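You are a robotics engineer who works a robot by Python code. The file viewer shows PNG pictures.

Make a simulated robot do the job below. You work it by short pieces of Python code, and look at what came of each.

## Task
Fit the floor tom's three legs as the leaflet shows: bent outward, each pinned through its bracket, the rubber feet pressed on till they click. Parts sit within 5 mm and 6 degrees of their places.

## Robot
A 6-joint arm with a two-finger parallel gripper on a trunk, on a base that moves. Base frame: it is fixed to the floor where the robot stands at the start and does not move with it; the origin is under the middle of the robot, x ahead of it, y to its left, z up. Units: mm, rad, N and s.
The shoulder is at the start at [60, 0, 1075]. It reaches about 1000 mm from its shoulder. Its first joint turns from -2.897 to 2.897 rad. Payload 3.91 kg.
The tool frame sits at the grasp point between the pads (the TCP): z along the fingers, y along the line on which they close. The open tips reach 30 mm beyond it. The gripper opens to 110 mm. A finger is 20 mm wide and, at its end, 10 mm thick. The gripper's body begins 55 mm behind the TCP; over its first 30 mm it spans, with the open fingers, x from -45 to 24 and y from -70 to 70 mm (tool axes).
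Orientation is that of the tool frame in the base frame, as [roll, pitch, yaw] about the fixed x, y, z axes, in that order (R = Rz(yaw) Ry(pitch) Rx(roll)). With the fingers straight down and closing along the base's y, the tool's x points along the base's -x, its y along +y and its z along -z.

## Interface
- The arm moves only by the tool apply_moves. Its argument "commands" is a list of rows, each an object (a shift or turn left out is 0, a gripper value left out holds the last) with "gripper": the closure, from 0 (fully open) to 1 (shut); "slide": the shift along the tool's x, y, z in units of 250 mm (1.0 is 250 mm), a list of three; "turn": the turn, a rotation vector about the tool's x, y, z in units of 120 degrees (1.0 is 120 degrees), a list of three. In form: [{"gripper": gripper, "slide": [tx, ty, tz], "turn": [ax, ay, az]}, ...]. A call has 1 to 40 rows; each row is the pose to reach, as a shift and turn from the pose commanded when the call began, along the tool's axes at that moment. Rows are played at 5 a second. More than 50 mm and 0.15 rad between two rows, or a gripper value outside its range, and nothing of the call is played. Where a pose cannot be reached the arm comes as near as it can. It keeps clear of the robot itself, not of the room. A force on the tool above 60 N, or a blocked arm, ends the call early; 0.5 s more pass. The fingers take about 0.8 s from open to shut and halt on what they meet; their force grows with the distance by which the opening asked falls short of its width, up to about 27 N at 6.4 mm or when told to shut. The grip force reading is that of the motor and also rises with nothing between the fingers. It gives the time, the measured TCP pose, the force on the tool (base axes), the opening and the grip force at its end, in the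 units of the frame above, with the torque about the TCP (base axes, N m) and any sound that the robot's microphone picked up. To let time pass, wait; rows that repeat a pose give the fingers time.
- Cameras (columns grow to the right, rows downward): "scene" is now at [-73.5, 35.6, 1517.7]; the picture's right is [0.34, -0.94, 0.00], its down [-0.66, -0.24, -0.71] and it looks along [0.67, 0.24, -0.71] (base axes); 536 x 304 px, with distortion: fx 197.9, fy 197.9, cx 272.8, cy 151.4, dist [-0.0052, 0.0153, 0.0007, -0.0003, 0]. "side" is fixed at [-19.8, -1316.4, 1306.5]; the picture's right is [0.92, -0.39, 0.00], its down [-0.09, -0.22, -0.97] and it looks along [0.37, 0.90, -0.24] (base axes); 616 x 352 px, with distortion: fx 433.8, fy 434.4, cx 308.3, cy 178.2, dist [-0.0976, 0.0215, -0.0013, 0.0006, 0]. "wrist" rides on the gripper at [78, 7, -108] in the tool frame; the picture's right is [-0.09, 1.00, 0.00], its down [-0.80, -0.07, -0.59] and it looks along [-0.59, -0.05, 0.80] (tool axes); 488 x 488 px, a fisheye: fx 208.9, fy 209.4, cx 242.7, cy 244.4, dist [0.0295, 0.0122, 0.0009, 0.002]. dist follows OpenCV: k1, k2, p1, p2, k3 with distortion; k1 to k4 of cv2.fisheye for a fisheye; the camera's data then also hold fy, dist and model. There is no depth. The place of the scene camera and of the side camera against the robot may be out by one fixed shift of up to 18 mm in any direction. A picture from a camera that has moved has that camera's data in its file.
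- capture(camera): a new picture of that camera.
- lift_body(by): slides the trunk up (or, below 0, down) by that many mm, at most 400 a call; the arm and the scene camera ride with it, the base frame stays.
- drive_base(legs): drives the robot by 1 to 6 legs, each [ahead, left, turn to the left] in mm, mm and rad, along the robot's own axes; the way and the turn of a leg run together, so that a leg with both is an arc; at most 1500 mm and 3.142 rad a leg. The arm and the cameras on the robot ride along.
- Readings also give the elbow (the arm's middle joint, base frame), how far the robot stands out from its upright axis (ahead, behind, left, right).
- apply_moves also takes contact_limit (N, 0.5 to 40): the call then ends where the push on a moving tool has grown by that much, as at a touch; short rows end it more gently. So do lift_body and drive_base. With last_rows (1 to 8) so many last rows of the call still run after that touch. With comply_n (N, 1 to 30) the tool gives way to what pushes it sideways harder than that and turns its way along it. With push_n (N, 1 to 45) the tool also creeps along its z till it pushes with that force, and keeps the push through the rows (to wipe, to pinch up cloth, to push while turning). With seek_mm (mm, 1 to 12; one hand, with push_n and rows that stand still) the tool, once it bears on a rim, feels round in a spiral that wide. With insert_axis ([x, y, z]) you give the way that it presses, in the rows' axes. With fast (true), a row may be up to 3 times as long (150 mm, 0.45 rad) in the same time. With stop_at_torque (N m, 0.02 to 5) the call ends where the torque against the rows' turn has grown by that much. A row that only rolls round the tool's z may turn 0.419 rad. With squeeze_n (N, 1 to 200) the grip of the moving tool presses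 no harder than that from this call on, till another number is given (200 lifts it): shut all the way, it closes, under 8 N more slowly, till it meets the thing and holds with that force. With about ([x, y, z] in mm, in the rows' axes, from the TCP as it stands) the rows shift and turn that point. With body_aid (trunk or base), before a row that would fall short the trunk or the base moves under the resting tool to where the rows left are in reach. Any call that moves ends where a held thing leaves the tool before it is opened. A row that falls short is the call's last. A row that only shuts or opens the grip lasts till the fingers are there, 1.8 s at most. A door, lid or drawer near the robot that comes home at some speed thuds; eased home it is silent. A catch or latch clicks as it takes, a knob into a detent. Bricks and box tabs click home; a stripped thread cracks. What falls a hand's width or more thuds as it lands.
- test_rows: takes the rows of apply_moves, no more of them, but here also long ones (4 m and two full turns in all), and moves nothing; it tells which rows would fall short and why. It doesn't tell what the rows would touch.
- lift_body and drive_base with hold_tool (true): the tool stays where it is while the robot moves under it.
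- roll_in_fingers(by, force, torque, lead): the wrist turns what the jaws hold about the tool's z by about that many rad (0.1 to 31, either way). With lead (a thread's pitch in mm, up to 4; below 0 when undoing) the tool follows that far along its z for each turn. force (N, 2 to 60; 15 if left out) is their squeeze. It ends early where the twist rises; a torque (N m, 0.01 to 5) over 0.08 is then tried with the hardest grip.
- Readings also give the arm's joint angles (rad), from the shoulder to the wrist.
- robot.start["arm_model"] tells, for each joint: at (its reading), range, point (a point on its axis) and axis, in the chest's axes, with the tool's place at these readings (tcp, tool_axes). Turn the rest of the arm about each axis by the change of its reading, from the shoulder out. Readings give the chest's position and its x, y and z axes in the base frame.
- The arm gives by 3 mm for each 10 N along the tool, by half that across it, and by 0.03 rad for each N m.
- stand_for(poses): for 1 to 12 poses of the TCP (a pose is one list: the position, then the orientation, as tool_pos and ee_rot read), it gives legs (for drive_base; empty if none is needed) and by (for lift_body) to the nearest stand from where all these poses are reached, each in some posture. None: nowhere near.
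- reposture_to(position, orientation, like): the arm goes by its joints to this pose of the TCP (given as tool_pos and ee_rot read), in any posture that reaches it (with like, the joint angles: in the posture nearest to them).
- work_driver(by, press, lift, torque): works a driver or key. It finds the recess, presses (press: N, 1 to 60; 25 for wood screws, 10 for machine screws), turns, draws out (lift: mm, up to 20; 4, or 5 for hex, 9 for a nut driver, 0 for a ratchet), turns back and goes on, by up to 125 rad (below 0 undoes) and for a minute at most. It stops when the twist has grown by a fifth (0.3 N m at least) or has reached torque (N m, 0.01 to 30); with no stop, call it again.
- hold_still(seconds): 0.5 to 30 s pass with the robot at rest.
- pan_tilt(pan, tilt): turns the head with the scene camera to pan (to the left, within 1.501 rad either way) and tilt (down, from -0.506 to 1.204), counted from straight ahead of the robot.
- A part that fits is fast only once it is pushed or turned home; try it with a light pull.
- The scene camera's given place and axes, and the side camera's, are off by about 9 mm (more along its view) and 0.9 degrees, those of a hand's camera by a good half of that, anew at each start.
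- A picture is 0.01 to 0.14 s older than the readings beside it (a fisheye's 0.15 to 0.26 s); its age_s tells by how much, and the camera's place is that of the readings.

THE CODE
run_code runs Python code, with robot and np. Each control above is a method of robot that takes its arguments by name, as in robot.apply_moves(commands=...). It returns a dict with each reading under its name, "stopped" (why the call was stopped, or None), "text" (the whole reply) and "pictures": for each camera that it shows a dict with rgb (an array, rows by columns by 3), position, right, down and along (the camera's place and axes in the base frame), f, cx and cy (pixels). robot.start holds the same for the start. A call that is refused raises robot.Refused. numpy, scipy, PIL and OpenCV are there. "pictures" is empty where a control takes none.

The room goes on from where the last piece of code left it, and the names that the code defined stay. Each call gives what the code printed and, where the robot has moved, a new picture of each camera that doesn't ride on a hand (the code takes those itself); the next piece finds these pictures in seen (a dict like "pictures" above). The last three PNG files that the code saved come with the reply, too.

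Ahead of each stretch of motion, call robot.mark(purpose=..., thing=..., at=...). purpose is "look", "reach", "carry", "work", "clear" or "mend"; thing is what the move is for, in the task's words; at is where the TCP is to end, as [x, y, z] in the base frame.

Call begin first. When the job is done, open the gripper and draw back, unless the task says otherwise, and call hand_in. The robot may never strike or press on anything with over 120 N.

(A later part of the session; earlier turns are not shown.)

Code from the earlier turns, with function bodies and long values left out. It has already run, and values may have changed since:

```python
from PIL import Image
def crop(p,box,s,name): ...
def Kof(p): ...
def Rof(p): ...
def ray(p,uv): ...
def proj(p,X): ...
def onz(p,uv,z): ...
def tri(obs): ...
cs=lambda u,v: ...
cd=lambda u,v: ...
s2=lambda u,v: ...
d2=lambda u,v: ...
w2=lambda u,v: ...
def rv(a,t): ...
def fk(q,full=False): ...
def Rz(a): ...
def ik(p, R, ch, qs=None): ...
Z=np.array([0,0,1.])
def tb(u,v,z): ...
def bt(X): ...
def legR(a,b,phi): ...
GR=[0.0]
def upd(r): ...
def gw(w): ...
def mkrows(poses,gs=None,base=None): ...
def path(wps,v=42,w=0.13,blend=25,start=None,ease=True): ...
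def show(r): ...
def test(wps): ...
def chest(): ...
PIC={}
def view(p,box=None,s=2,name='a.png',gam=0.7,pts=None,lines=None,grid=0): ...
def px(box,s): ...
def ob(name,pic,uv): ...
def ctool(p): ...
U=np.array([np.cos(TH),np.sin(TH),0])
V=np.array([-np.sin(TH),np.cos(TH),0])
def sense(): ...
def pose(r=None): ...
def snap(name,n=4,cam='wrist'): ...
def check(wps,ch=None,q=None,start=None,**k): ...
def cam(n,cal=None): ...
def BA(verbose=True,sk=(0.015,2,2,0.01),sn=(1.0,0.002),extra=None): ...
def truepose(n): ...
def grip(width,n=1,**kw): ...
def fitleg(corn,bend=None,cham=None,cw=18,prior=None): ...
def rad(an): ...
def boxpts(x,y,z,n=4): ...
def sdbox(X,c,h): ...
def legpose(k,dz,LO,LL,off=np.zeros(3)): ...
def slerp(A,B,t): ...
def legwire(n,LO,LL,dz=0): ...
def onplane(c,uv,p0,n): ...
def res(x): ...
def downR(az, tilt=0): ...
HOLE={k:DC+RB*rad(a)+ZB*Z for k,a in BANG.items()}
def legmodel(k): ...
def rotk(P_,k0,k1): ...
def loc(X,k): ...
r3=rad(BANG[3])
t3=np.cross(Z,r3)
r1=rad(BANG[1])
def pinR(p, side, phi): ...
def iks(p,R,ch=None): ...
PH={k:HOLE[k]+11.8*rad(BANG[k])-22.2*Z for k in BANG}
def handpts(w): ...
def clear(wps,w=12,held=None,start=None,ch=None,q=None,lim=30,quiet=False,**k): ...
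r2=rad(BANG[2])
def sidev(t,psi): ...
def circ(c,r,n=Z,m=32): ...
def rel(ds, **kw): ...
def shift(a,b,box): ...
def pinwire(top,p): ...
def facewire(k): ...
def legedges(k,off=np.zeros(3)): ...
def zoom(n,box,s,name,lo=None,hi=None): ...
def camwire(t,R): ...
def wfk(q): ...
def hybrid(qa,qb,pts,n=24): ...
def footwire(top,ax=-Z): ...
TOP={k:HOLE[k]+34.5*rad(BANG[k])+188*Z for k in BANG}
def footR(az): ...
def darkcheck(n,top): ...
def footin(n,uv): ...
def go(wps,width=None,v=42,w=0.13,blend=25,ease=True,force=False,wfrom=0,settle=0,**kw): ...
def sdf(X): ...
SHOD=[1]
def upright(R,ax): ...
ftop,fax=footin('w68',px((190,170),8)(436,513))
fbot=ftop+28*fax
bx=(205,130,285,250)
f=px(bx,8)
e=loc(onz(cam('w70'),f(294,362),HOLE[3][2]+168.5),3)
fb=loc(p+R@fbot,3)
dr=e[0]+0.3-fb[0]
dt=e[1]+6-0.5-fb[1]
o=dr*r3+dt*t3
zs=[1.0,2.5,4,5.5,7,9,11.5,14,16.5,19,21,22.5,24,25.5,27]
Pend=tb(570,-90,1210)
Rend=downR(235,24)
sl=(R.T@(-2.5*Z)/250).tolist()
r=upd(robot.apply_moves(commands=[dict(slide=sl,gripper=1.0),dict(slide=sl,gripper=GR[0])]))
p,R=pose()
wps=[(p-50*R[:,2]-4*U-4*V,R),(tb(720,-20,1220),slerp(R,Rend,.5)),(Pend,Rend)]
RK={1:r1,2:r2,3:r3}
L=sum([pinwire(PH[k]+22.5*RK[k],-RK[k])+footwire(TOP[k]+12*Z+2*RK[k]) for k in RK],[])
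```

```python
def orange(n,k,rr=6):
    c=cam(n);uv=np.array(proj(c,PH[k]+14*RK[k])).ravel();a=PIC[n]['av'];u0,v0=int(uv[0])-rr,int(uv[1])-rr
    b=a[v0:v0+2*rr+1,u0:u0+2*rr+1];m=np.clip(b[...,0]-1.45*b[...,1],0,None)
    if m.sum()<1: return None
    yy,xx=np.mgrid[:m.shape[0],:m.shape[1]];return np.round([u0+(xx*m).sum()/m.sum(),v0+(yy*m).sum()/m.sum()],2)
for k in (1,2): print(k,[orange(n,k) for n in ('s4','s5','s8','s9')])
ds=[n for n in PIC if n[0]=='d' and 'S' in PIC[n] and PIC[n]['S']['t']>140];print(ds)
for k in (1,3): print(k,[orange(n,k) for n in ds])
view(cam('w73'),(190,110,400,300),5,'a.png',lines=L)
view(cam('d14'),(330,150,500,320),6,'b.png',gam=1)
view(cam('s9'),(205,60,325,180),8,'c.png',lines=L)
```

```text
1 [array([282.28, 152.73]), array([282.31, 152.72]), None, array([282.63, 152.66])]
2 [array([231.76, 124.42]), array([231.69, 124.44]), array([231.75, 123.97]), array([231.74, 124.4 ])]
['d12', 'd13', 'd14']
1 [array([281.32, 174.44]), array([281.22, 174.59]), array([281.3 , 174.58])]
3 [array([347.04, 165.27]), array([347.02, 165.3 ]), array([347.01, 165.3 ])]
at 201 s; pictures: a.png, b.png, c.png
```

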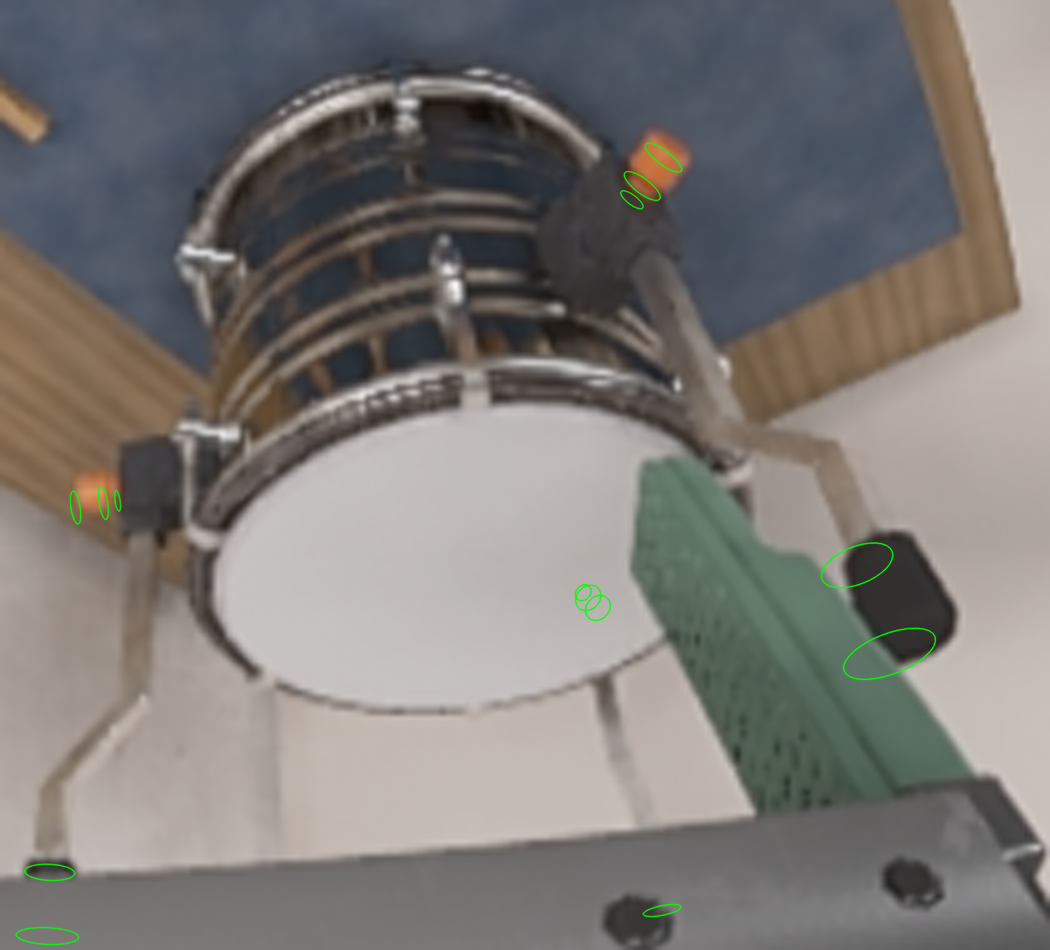

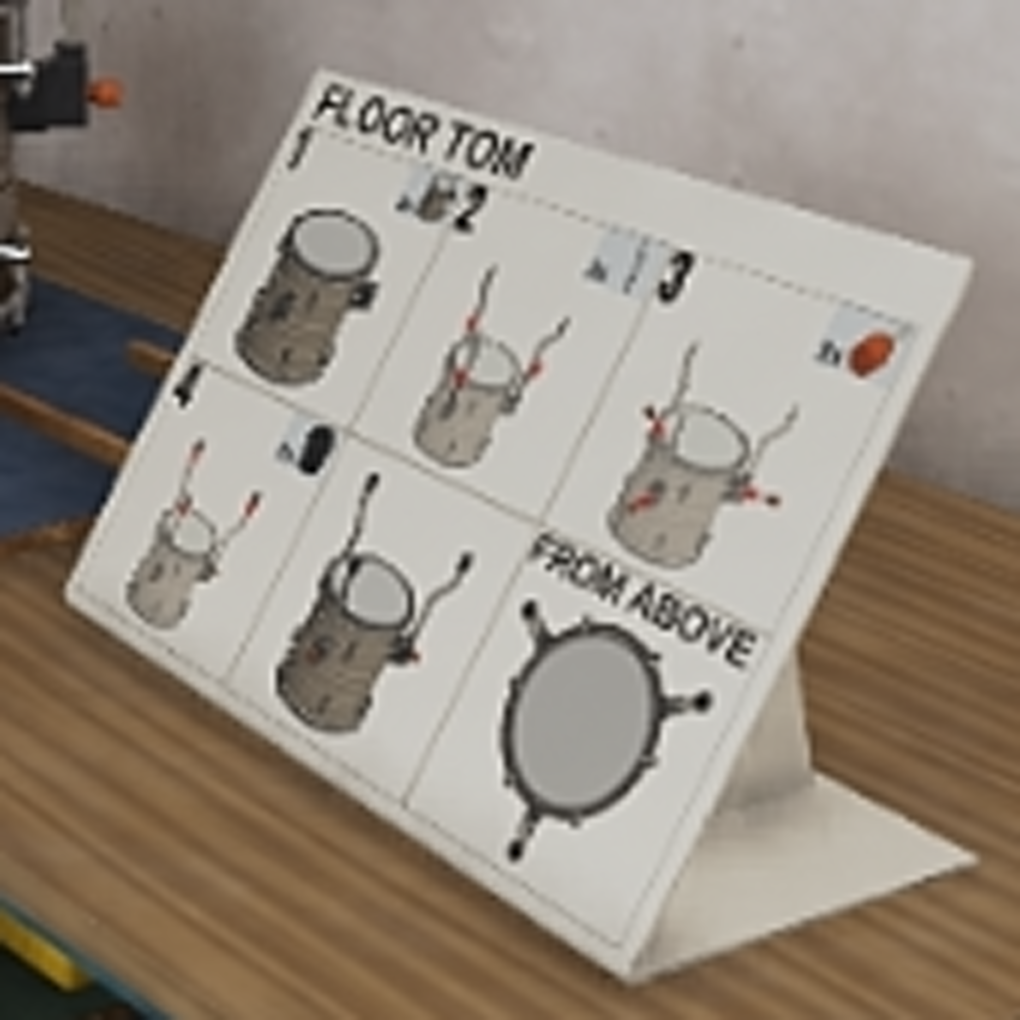

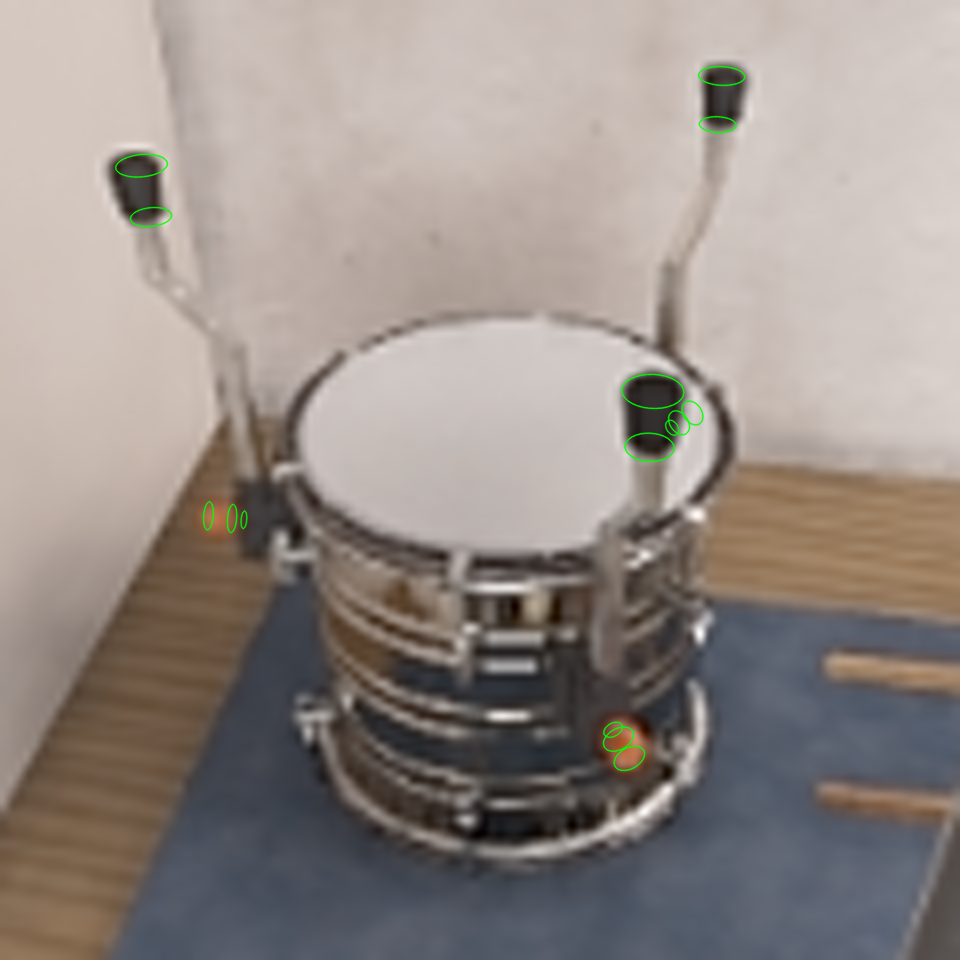

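```python
def brk(k):
    r=RK[k];W=np.array([r,np.cross(Z,r),Z]);ro=(PH[k]-HOLE[k])@r;out=[]
    for z in (0,-42): out.append(HOLE[k]+np.array([(ro,12.5,z),(ro,-12.5,z),(-ro,-12.5,z),(-ro,12.5,z),(ro,12.5,z)])@W)
    for a in (ro,-ro):
        for b in (12.5,-12.5): out.append(HOLE[k]+np.array([(a,b,0),(a,b,-42)])@W)
    return out
bx=(290,125,345,180)
view(cam('w73'),bx,16,'a.png',gam=0.55,lines=brk(1)+pinwire(PH[1]+22.5*r1,-r1))
view(cam('w73'),bx,16,'b.png',gam=0.55)
view(cam('d14'),(272,158,302,188),24,'c.png',gam=0.6,lines=brk(1)+pinwire(PH[1]+22.5*r1,-r1))
print([(n,PIC[n]['S']['t'],orange(n,1)) for n in PIC if n[0]=='d' and 'S' in PIC[n] and PIC[n]['S']['t']>90])
```

```text
[('d9', 91.7, array([281.65, 174.64])), ('d10', 113.3, array([281.2 , 174.59])), ('d11', 118.2, array([281.33, 174.54])), ('d12', 142.8, array([281.32, 174.44])), ('d13', 180.0, array([281.22, 174.59])), ('d14', 201.3, array([281.3 , 174.58]))]
at 201 s; pictures: a.png, b.png, c.png
```

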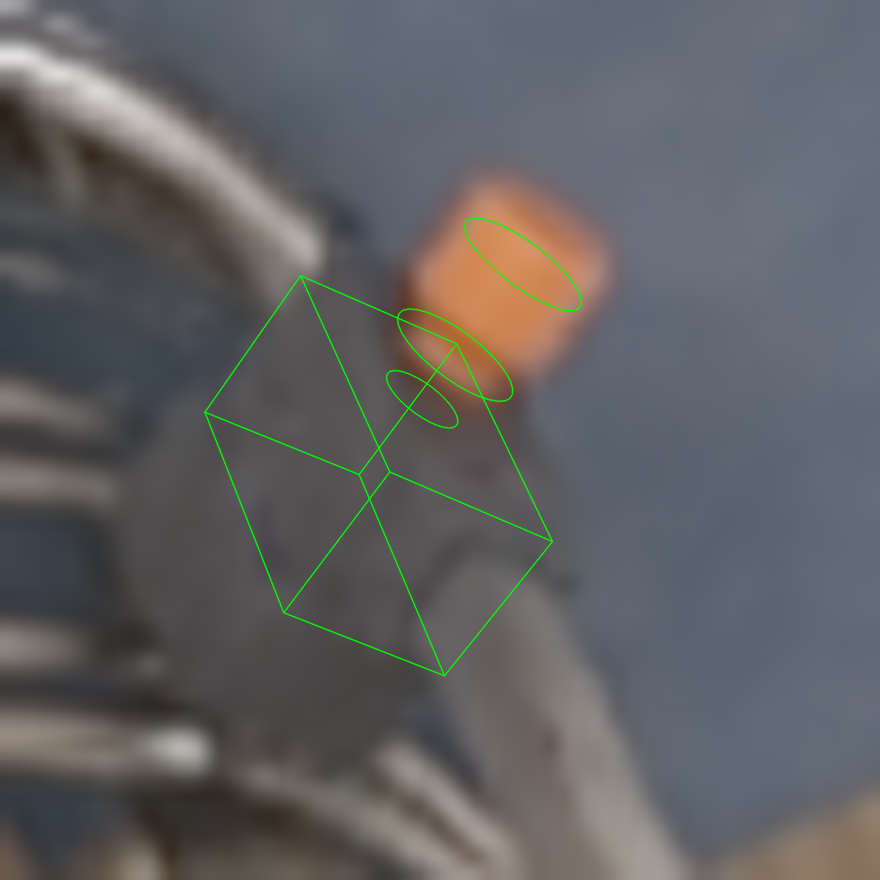

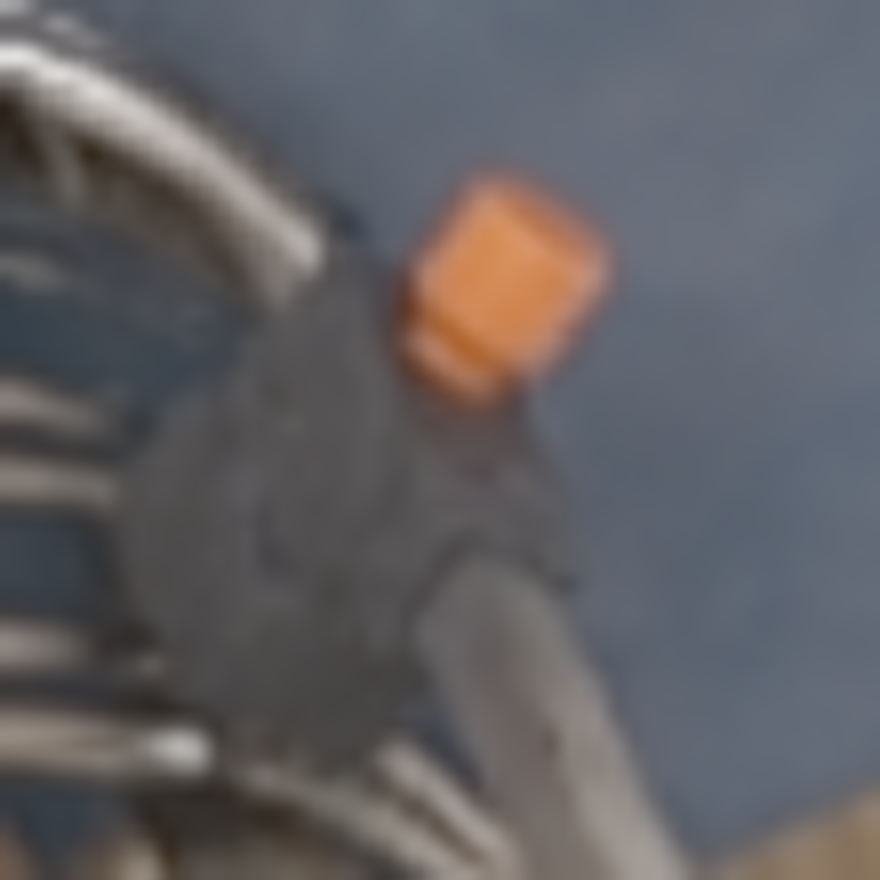

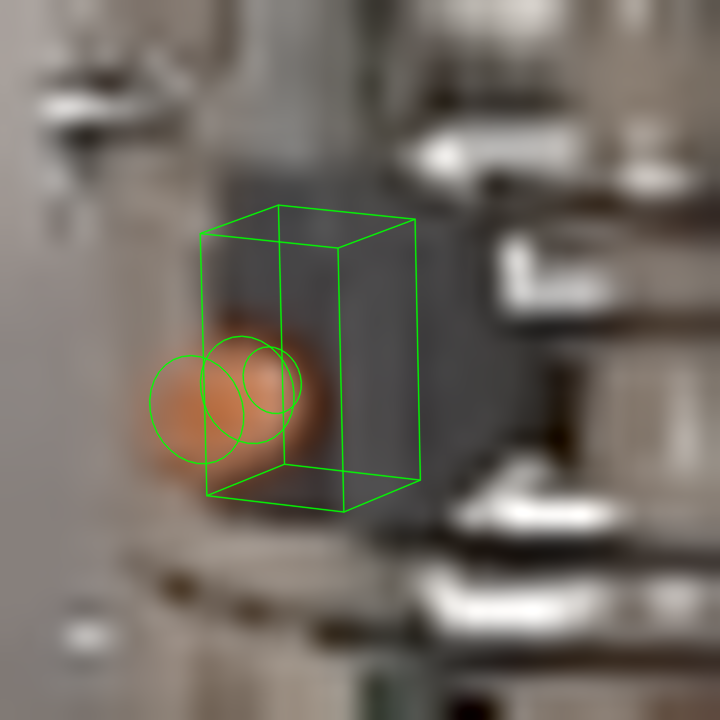

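```python
ims=[]
for n in ('d9','d10','d14'):
    view(cam(n),(272,160,298,186),14,'t.png',gam=0.6);ims.append(np.array(Image.open('t.png')))
im2=[]
for n in ('s4','s5','s9'):
    view(cam(n),(223,111,249,137),14,'t.png',gam=0.6);im2.append(np.array(Image.open('t.png')))
Image.fromarray(np.vstack([np.hstack(ims),np.hstack(im2)])).save('t.png')
print(PIC['d9']['S']['grip_width'],PIC['d9']['S']['tool_pos'])
```

```text
36.3 [475.1, 166.8, 934.5]
at 201 s; pictures: t.png
```

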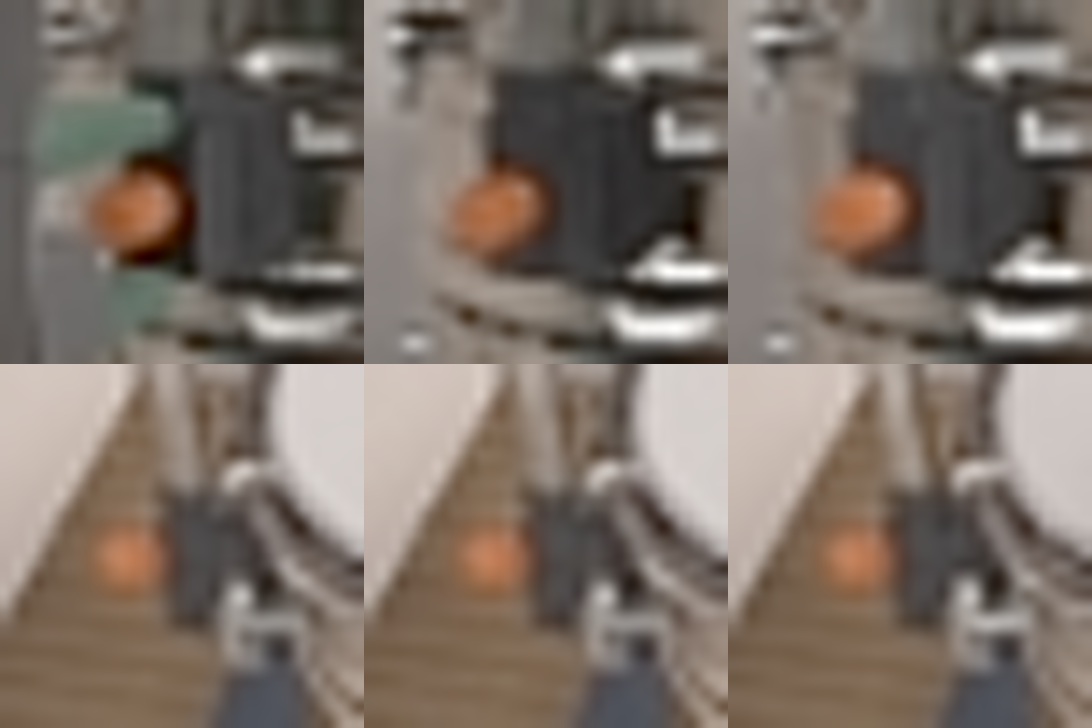

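Request:
hand_in()

```text
Handed in.
```

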